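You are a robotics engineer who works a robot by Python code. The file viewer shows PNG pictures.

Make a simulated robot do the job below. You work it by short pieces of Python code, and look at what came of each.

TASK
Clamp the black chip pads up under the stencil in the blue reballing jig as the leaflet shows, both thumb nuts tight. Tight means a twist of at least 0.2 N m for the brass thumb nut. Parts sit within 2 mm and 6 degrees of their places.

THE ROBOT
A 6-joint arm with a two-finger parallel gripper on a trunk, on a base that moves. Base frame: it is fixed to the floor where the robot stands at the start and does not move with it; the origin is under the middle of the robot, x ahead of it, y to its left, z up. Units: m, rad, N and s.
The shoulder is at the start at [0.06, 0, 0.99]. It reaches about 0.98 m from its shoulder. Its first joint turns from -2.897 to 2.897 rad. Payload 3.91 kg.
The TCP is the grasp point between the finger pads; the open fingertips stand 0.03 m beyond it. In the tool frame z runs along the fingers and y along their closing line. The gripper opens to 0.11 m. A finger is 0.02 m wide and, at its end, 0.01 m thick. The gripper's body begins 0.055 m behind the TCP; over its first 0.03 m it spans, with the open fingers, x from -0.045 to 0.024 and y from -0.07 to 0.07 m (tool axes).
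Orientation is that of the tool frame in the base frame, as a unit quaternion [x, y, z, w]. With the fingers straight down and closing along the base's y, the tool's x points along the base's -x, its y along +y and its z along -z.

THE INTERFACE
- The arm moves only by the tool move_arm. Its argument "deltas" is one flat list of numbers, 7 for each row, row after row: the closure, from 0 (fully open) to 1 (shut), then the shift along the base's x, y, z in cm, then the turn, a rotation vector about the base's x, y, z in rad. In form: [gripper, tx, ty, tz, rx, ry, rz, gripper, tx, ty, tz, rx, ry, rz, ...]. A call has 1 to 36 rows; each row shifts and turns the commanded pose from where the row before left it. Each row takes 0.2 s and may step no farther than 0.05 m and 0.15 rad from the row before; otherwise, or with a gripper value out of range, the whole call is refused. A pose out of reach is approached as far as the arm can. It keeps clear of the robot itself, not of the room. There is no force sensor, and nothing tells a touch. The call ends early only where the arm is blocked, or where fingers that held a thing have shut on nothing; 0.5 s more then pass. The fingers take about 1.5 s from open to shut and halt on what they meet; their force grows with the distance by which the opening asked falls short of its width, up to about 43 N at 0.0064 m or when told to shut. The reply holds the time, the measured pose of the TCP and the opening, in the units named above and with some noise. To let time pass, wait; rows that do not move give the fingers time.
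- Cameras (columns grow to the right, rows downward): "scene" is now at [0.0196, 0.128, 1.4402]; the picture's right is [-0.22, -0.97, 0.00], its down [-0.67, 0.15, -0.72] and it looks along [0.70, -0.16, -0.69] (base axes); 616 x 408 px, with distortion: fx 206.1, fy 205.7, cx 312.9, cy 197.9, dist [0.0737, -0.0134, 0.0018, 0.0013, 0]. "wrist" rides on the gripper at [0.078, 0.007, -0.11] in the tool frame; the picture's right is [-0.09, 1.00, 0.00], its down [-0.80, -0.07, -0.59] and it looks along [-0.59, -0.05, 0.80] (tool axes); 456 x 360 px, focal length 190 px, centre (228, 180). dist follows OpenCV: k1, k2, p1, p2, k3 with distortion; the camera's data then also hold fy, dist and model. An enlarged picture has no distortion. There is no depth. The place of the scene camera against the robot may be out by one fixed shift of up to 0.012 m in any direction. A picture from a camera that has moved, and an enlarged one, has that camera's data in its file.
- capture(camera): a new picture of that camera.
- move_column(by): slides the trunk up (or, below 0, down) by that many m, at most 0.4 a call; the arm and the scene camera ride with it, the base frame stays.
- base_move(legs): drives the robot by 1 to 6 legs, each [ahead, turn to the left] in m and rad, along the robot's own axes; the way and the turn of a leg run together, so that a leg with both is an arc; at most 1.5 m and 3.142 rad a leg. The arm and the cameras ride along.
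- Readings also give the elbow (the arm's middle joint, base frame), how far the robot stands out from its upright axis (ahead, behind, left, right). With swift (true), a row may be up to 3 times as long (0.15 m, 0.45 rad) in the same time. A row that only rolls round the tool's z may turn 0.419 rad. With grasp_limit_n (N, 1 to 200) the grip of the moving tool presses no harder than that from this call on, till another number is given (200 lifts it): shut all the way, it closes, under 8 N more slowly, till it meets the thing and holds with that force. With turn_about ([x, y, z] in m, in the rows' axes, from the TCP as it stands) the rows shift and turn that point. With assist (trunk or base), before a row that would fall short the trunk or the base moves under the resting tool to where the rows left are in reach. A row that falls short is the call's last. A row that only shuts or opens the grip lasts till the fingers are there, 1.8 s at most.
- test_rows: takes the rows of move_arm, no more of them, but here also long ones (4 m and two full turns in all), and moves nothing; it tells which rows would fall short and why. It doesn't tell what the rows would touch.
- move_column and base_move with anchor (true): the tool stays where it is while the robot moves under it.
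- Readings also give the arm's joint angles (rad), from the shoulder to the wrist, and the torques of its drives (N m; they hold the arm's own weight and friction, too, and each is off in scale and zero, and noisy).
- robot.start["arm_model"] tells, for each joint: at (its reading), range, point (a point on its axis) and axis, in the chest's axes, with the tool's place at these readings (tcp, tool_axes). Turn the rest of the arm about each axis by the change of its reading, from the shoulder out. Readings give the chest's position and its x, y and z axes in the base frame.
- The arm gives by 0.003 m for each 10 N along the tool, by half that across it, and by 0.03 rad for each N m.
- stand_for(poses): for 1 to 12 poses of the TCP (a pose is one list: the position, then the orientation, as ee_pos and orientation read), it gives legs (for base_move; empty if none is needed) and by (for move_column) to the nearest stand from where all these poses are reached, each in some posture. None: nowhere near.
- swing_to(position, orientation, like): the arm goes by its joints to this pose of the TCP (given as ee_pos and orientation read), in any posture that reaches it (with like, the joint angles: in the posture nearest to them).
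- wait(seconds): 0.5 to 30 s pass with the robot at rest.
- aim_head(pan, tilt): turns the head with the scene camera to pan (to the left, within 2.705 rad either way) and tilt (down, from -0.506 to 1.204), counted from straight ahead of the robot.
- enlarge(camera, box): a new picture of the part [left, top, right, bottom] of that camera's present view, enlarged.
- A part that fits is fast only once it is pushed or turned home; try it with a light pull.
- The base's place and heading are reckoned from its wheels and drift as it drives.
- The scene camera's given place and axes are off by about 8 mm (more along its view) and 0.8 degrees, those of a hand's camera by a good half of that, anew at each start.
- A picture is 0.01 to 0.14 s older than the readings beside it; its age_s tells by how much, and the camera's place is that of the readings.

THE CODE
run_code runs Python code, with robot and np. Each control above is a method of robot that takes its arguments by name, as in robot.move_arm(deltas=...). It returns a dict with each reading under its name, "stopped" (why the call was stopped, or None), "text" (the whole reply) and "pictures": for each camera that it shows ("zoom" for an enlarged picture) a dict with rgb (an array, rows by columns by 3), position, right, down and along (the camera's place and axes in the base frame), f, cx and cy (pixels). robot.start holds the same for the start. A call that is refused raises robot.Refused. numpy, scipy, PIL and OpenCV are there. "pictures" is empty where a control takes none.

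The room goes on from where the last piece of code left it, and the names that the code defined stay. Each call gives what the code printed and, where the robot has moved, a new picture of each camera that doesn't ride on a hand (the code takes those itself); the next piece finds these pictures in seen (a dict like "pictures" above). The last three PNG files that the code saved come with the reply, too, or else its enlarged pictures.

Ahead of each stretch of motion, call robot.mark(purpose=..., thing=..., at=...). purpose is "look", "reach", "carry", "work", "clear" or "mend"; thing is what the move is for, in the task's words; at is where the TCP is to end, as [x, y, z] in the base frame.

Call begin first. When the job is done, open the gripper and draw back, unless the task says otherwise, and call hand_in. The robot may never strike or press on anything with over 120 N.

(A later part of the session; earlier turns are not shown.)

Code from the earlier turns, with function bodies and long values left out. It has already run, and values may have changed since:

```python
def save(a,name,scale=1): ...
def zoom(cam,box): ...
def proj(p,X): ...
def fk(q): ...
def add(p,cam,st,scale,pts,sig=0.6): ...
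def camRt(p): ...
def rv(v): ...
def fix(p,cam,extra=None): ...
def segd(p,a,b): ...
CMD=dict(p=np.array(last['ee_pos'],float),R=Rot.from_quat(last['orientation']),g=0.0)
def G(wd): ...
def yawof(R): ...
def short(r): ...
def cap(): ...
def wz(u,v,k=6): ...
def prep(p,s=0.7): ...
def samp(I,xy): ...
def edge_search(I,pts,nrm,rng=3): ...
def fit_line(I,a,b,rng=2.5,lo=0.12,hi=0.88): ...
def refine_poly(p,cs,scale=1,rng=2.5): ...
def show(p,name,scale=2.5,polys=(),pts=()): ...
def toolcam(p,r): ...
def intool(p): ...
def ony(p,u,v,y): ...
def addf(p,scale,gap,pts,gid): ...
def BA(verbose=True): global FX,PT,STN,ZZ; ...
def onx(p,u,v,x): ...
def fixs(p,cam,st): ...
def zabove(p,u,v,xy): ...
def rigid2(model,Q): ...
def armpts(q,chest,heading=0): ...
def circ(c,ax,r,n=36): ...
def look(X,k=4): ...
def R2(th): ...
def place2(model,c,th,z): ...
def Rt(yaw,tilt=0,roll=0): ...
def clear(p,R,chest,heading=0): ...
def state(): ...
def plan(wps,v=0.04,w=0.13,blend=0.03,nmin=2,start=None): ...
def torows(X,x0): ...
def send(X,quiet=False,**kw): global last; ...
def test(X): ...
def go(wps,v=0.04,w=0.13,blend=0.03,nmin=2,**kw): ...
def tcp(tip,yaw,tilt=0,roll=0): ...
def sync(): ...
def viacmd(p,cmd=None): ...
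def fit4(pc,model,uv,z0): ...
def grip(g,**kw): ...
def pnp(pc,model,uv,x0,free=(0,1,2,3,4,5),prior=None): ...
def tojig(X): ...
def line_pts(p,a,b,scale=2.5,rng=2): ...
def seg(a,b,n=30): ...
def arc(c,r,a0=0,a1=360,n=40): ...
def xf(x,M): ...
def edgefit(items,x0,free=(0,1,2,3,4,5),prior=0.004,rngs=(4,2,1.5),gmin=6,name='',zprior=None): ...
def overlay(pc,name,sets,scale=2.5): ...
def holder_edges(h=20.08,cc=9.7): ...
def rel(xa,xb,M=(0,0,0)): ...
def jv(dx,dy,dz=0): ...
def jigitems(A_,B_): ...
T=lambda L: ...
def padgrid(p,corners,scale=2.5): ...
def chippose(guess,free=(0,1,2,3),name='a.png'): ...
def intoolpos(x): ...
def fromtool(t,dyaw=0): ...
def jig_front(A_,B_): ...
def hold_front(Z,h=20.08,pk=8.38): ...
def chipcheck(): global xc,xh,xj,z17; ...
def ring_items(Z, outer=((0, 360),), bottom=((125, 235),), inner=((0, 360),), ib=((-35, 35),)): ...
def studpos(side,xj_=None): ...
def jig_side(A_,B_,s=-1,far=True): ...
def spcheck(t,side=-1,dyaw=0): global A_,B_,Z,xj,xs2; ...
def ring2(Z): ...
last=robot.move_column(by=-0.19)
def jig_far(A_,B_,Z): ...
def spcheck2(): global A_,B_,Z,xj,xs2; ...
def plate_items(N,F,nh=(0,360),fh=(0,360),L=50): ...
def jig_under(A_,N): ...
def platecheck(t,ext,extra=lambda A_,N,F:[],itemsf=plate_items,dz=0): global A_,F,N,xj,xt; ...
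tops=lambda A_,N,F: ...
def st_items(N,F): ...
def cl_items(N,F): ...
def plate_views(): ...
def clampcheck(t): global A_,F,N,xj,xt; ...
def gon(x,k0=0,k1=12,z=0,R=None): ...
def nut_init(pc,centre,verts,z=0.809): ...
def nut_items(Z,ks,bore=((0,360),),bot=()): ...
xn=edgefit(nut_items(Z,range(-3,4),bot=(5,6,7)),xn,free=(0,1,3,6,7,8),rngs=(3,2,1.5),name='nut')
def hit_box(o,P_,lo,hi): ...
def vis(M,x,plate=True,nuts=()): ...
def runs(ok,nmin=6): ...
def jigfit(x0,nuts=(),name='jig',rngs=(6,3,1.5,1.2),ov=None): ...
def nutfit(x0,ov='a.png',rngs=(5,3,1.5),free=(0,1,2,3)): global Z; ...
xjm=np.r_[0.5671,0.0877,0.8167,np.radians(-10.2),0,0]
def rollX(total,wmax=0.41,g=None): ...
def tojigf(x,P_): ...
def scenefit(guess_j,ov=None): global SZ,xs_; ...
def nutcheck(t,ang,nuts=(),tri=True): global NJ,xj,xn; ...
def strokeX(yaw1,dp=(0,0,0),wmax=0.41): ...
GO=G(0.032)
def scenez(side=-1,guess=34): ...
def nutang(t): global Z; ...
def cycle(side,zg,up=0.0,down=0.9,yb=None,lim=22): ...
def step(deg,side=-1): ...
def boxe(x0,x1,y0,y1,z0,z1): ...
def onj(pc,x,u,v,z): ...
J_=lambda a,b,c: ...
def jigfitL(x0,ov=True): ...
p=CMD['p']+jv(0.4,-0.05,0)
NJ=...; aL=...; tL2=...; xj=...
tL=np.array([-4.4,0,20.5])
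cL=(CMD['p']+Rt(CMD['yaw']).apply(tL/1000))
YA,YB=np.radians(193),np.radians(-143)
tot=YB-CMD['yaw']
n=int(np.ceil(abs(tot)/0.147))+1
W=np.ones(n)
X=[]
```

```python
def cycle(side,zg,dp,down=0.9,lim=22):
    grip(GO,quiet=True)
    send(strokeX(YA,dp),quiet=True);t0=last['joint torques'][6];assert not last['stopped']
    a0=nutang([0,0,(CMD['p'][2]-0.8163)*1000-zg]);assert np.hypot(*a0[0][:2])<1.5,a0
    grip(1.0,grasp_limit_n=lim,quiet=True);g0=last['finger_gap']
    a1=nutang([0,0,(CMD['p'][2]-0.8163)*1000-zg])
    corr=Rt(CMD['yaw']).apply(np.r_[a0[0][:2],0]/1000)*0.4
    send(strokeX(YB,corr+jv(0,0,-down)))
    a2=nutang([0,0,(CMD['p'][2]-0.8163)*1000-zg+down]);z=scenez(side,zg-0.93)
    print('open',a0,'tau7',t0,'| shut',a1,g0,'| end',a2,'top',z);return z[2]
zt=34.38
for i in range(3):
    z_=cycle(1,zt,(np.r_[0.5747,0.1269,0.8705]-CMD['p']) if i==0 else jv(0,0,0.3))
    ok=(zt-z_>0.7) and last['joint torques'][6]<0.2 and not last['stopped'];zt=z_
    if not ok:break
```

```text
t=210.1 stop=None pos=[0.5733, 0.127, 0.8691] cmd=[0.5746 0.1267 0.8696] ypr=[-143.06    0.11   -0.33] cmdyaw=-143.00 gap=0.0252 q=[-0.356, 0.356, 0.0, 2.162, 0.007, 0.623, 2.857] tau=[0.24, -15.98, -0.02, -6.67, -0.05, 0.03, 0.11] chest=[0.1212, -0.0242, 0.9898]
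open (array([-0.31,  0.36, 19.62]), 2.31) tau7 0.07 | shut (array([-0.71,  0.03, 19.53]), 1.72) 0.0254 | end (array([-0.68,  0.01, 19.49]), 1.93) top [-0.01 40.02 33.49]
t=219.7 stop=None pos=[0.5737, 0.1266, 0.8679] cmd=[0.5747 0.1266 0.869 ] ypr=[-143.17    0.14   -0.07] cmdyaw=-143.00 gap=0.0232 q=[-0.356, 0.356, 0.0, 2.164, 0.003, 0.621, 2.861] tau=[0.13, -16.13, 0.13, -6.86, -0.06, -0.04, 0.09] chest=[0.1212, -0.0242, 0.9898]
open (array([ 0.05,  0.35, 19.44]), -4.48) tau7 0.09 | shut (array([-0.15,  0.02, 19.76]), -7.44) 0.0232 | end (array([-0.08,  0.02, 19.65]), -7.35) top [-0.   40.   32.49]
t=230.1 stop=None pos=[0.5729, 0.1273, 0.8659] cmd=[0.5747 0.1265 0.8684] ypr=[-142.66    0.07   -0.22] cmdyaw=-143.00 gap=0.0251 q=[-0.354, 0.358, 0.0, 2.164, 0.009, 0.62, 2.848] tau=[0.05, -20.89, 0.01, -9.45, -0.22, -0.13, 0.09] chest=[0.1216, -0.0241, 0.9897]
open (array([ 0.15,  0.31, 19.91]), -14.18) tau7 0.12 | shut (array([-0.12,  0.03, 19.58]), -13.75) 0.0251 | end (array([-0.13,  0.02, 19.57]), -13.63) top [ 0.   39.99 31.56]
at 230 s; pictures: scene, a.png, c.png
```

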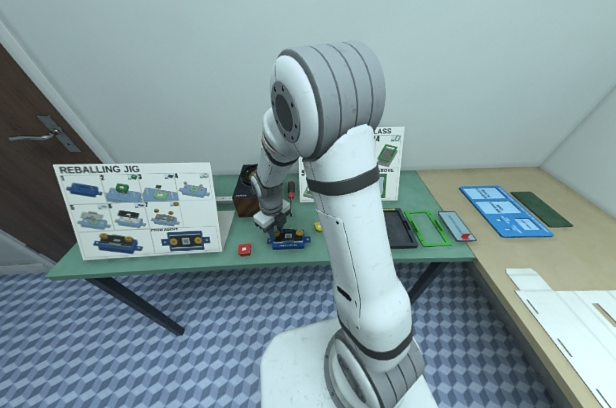

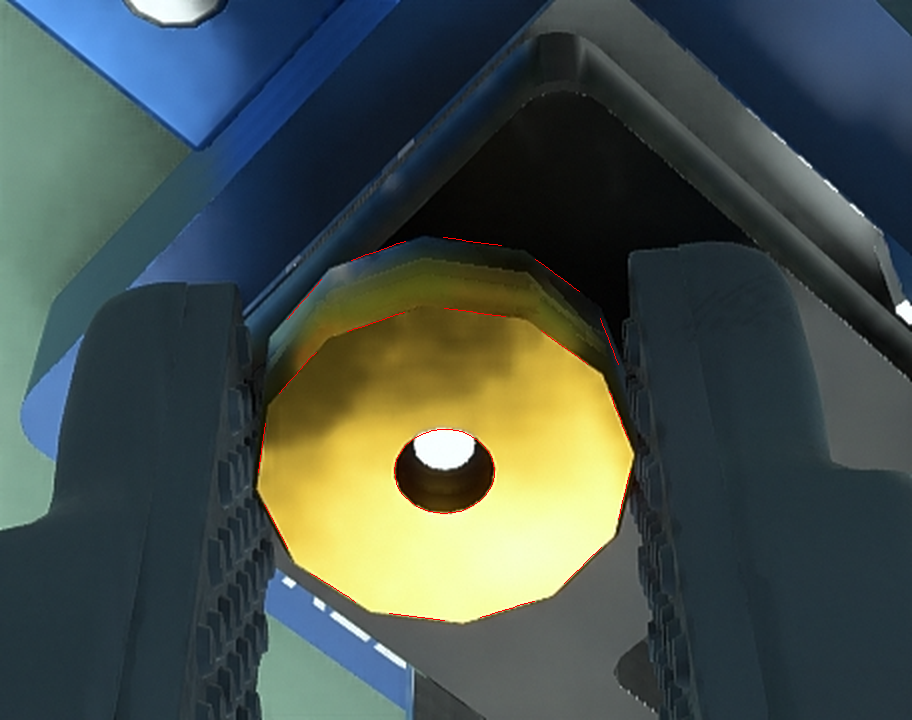

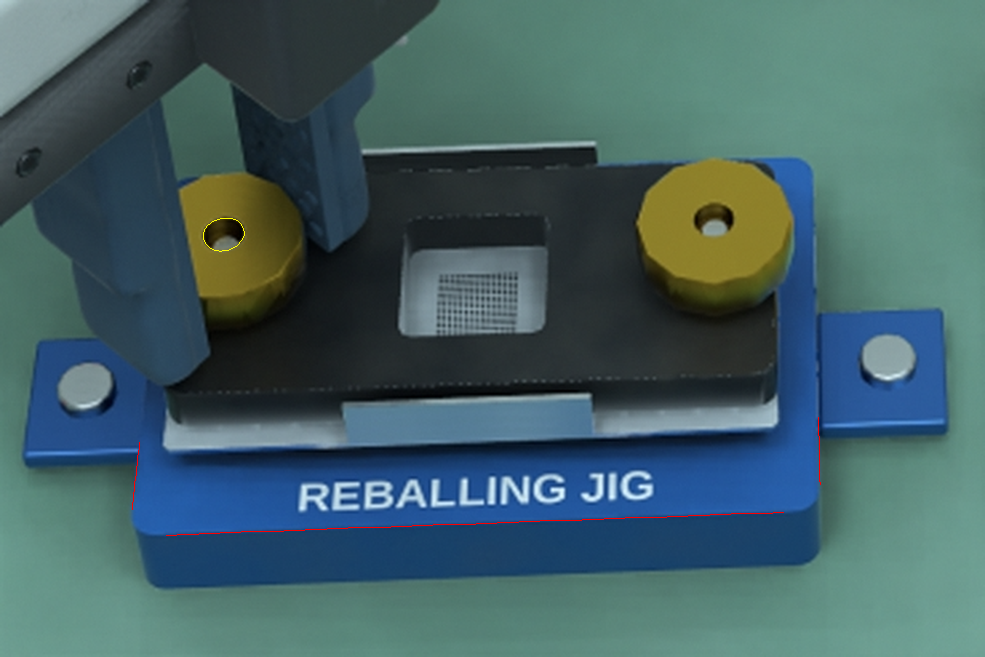

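```python
grip(GO,quiet=True)
send(strokeX(np.radians(150.8),jv(0,0,0.8)),quiet=True);print('tau7 free',last['joint torques'][6],nutang([0,0,20.5]))
grip(1.0,grasp_limit_n=28)
print(nutang([0,0,20.5]))
send(strokeX(CMD['yaw']-np.radians(210),jv(0,0,-1.0)));a0=nutang([0,0,20.5]);print(a0);a0=a0[1];t7=last['joint torques'][6]
for d_ in (22,15,12,10,10,10):
    if t7>0.40 or last['stopped']: break
    t7,a=step(d_ if t7<0.3 else min(d_,12))
    if abs((a-a0+15)%30-15)>5: break
    a0=a
```

```text
tau7 free 0.12 (array([-0.41, -0.24, 20.75]), -7.49)
t=236.0 stop=None pos=[0.5727, 0.1281, 0.8681] cmd=[0.5747 0.1265 0.8692] ypr=[150.68   0.     0.  ] cmdyaw=150.80 gap=0.0233 q=[-0.356, 0.354, 0.0, 2.166, 0.0, 0.618, -2.264] tau=[-0.33, -16.61, 0.2, -6.66, 0.24, 0.57, 0.03] chest=[0.1216, -0.0242, 0.9897]
(array([-0.73,  0.02, 20.89]), -7.34)
t=238.6 stop=None pos=[0.5727, 0.1286, 0.8673] cmd=[0.5747 0.1265 0.8682] ypr=[-59.18   0.1   -0.06] cmdyaw=-59.20 gap=0.0233 q=[-0.358, 0.36, 0.0, 2.162, 0.003, 0.623, 1.398] tau=[0.28, -15.84, 0.2, -6.88, -0.05, 0.06, 0.07] chest=[0.1212, -0.0242, 0.9898]
(array([-0.48,  0.06, 20.47]), -7.58)
cmd -81.2 lag 0.21 tau [0.29, -16.21, -0.02, -6.5, 0.03, -0.2, 0.24] gap 0.0233 nut (array([-0.51,  0.05, 20.52]), -7.28) stop None
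cmd -96.2 lag 0.69 tau [0.37, -16.25, 0.14, -6.47, 0.16, 0.08, 0.39] gap 0.0233 nut (array([-0.61,  0.05, 20.59]), -6.48) stop None
cmd -108.2 lag 0.63 tau [0.7, -16.13, 0.1, -6.64, 0.27, 0.2, 0.52] gap 0.0234 nut (array([-0.82,  0.04, 20.61]), -3.55) stop None
at 240 s; pictures: scene, a.png
```

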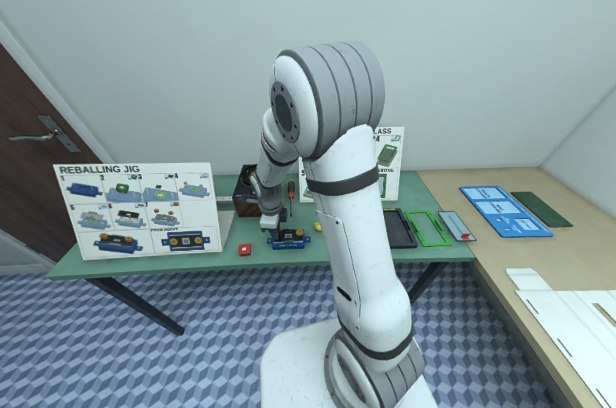

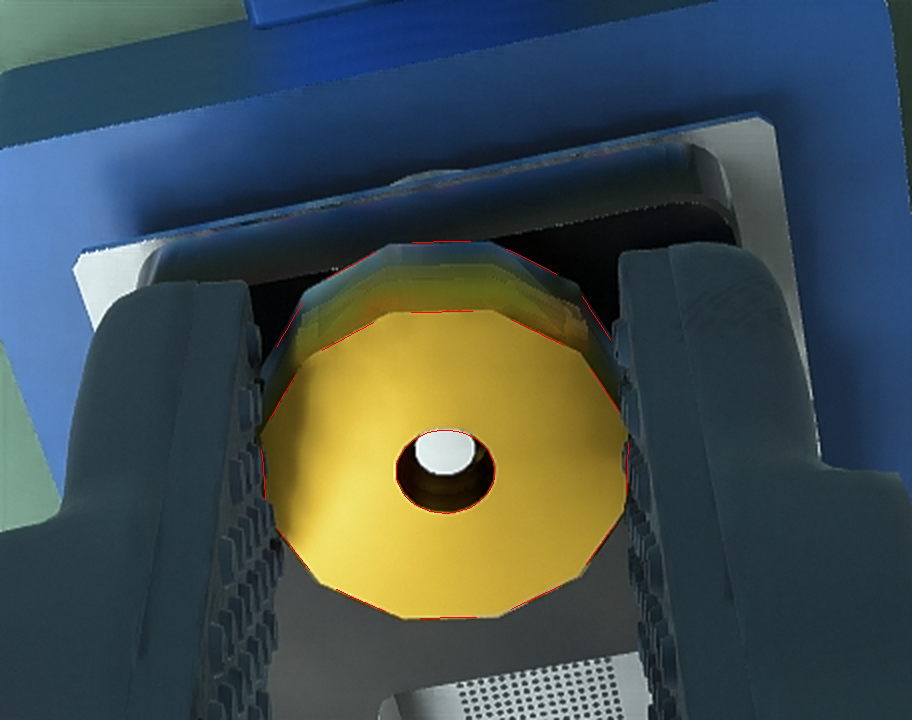

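```python
pe=np.array([0.53,0.0,1.0])
robot.mark(purpose='clear',thing='brass thumb nut',at=pe.tolist())
grip(G(0.036),grasp_limit_n=200,quiet=True);print(last['joint torques'][6],nutang([0,0,20.5]))
X=plan([(CMD['p']+[0,0,0.045],None,G(0.04)),(pe,None,0.0)],v=np.array([0.02,0.03]),blend=0.02);print(test(X))
send(X)
print(scenez(-1,30.9),scenez(1,30.9))
save(zoom('scene',[262,219,314,254])['rgb'],'a.png',2.2)
save(zoom('scene',[50,155,235,268])['rgb'],'b.png',2.4)
wv=viacmd(cap());uv=proj(wv,xjm[None,:3])[0];print(uv);save(wz(*uv,4)['rgb'],'c.png',2.2)
```

```text
0.12 (array([ 0.24, -0.15, 20.34]), -3.04)
every row is in reach
t=243.5 stop=None pos=[0.528, 0.0016, 0.9997] cmd=[0.53 0.   1.  ] ypr=[-108.14    0.51    0.08] cmdyaw=-108.20 gap=0.1098 q=[-0.058, -0.03, 0.0, 2.227, 0.007, 0.939, 1.953] tau=[-0.19, -9.06, 0.12, -8.52, -0.14, 0.14, 0.11] chest=[0.1212, -0.0243, 0.9898]
[ -0.01 -39.81  30.89] [-0.   40.   30.89]
[228.3716  27.0365]
at 244 s; pictures: scene, a.png, b.png, c.png
```

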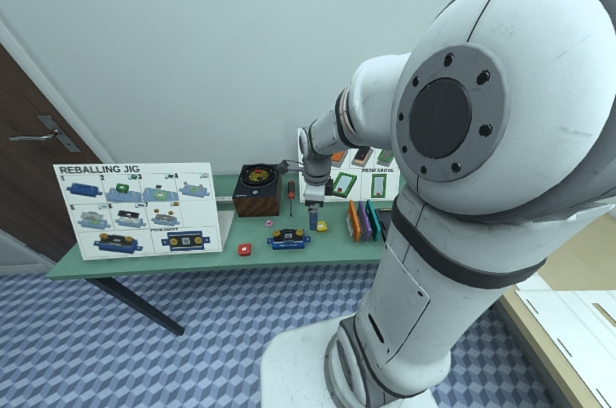

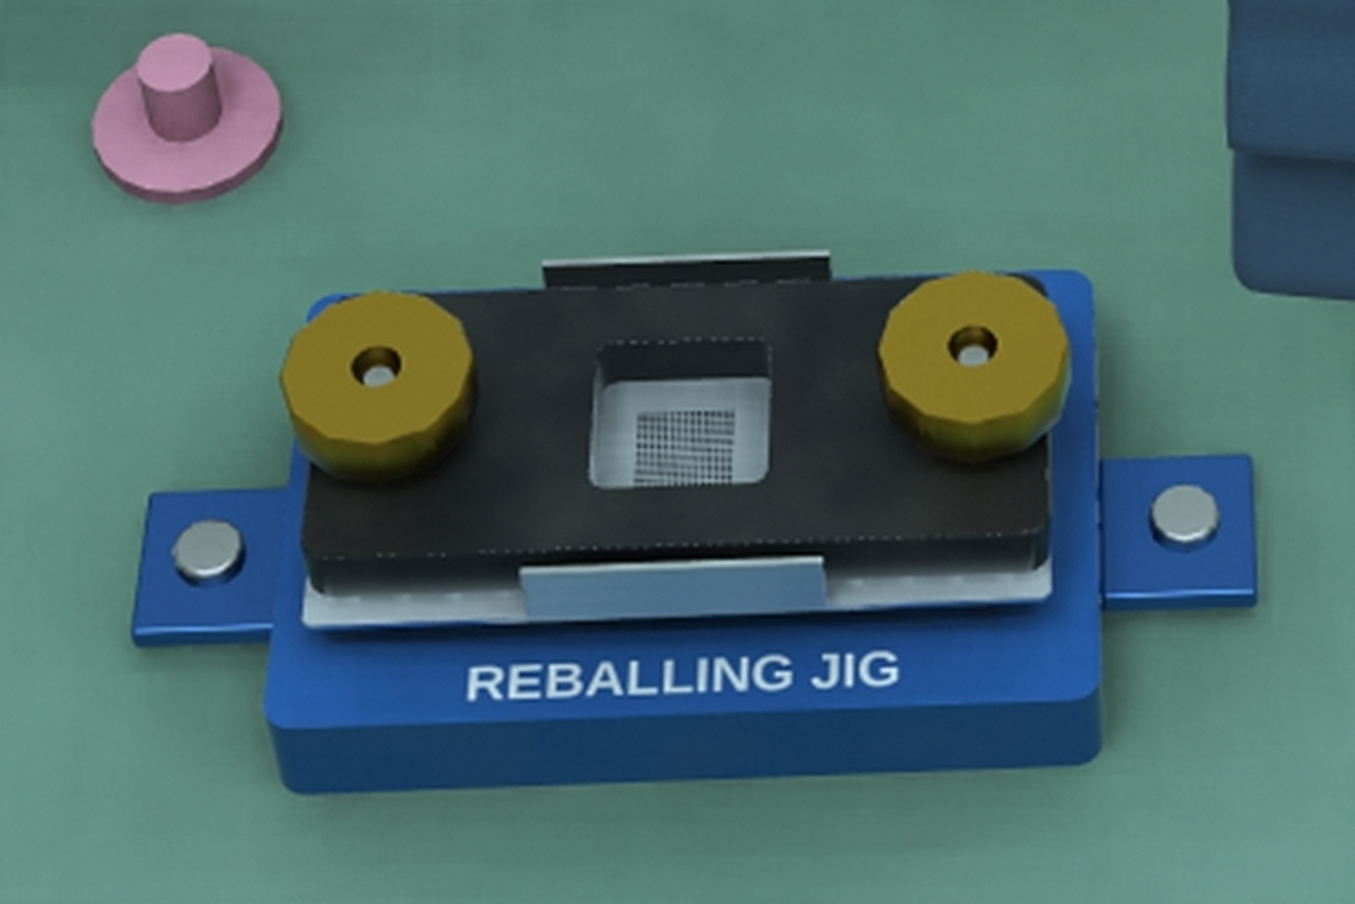

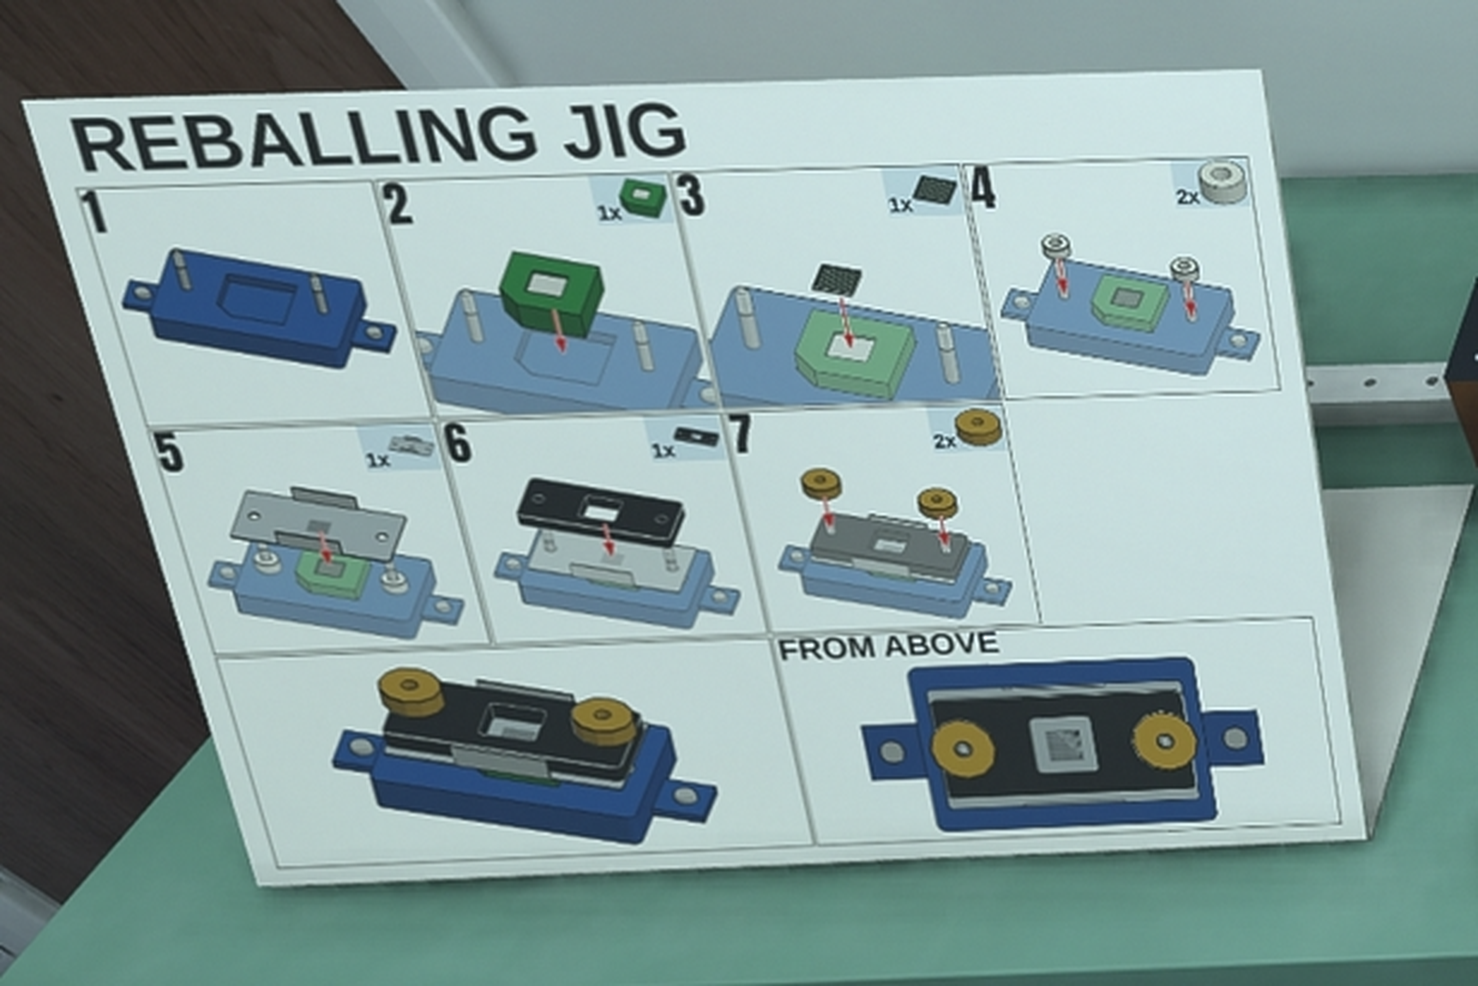

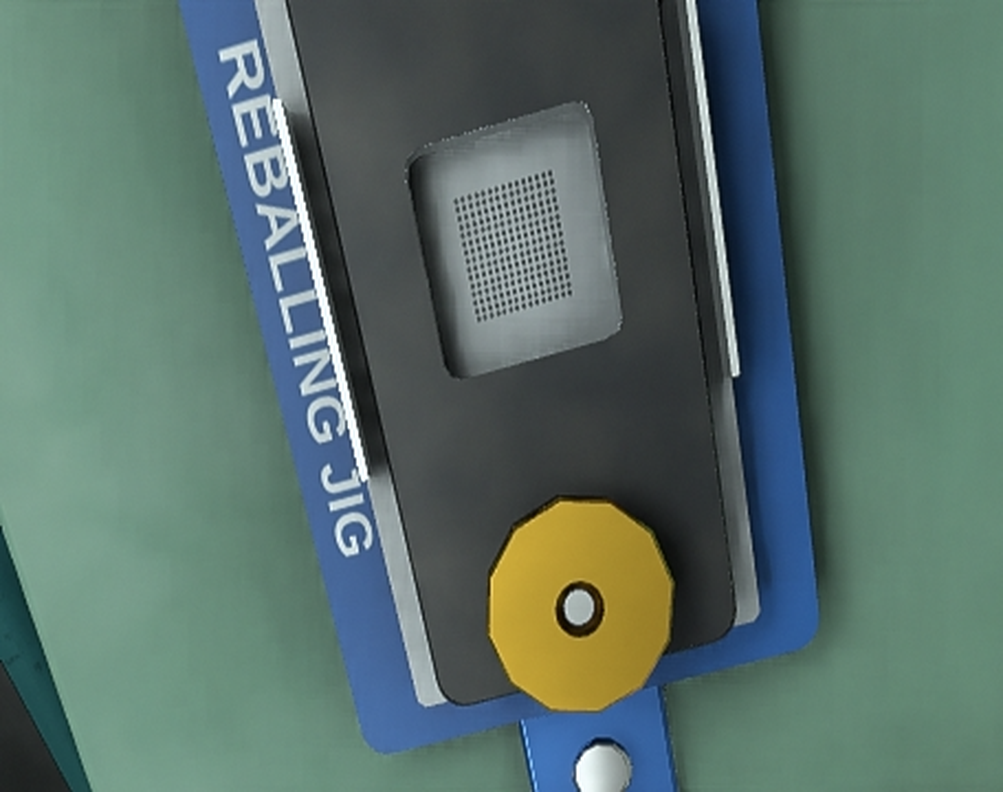

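Request:
hand_in()

```text
Handed in.
```

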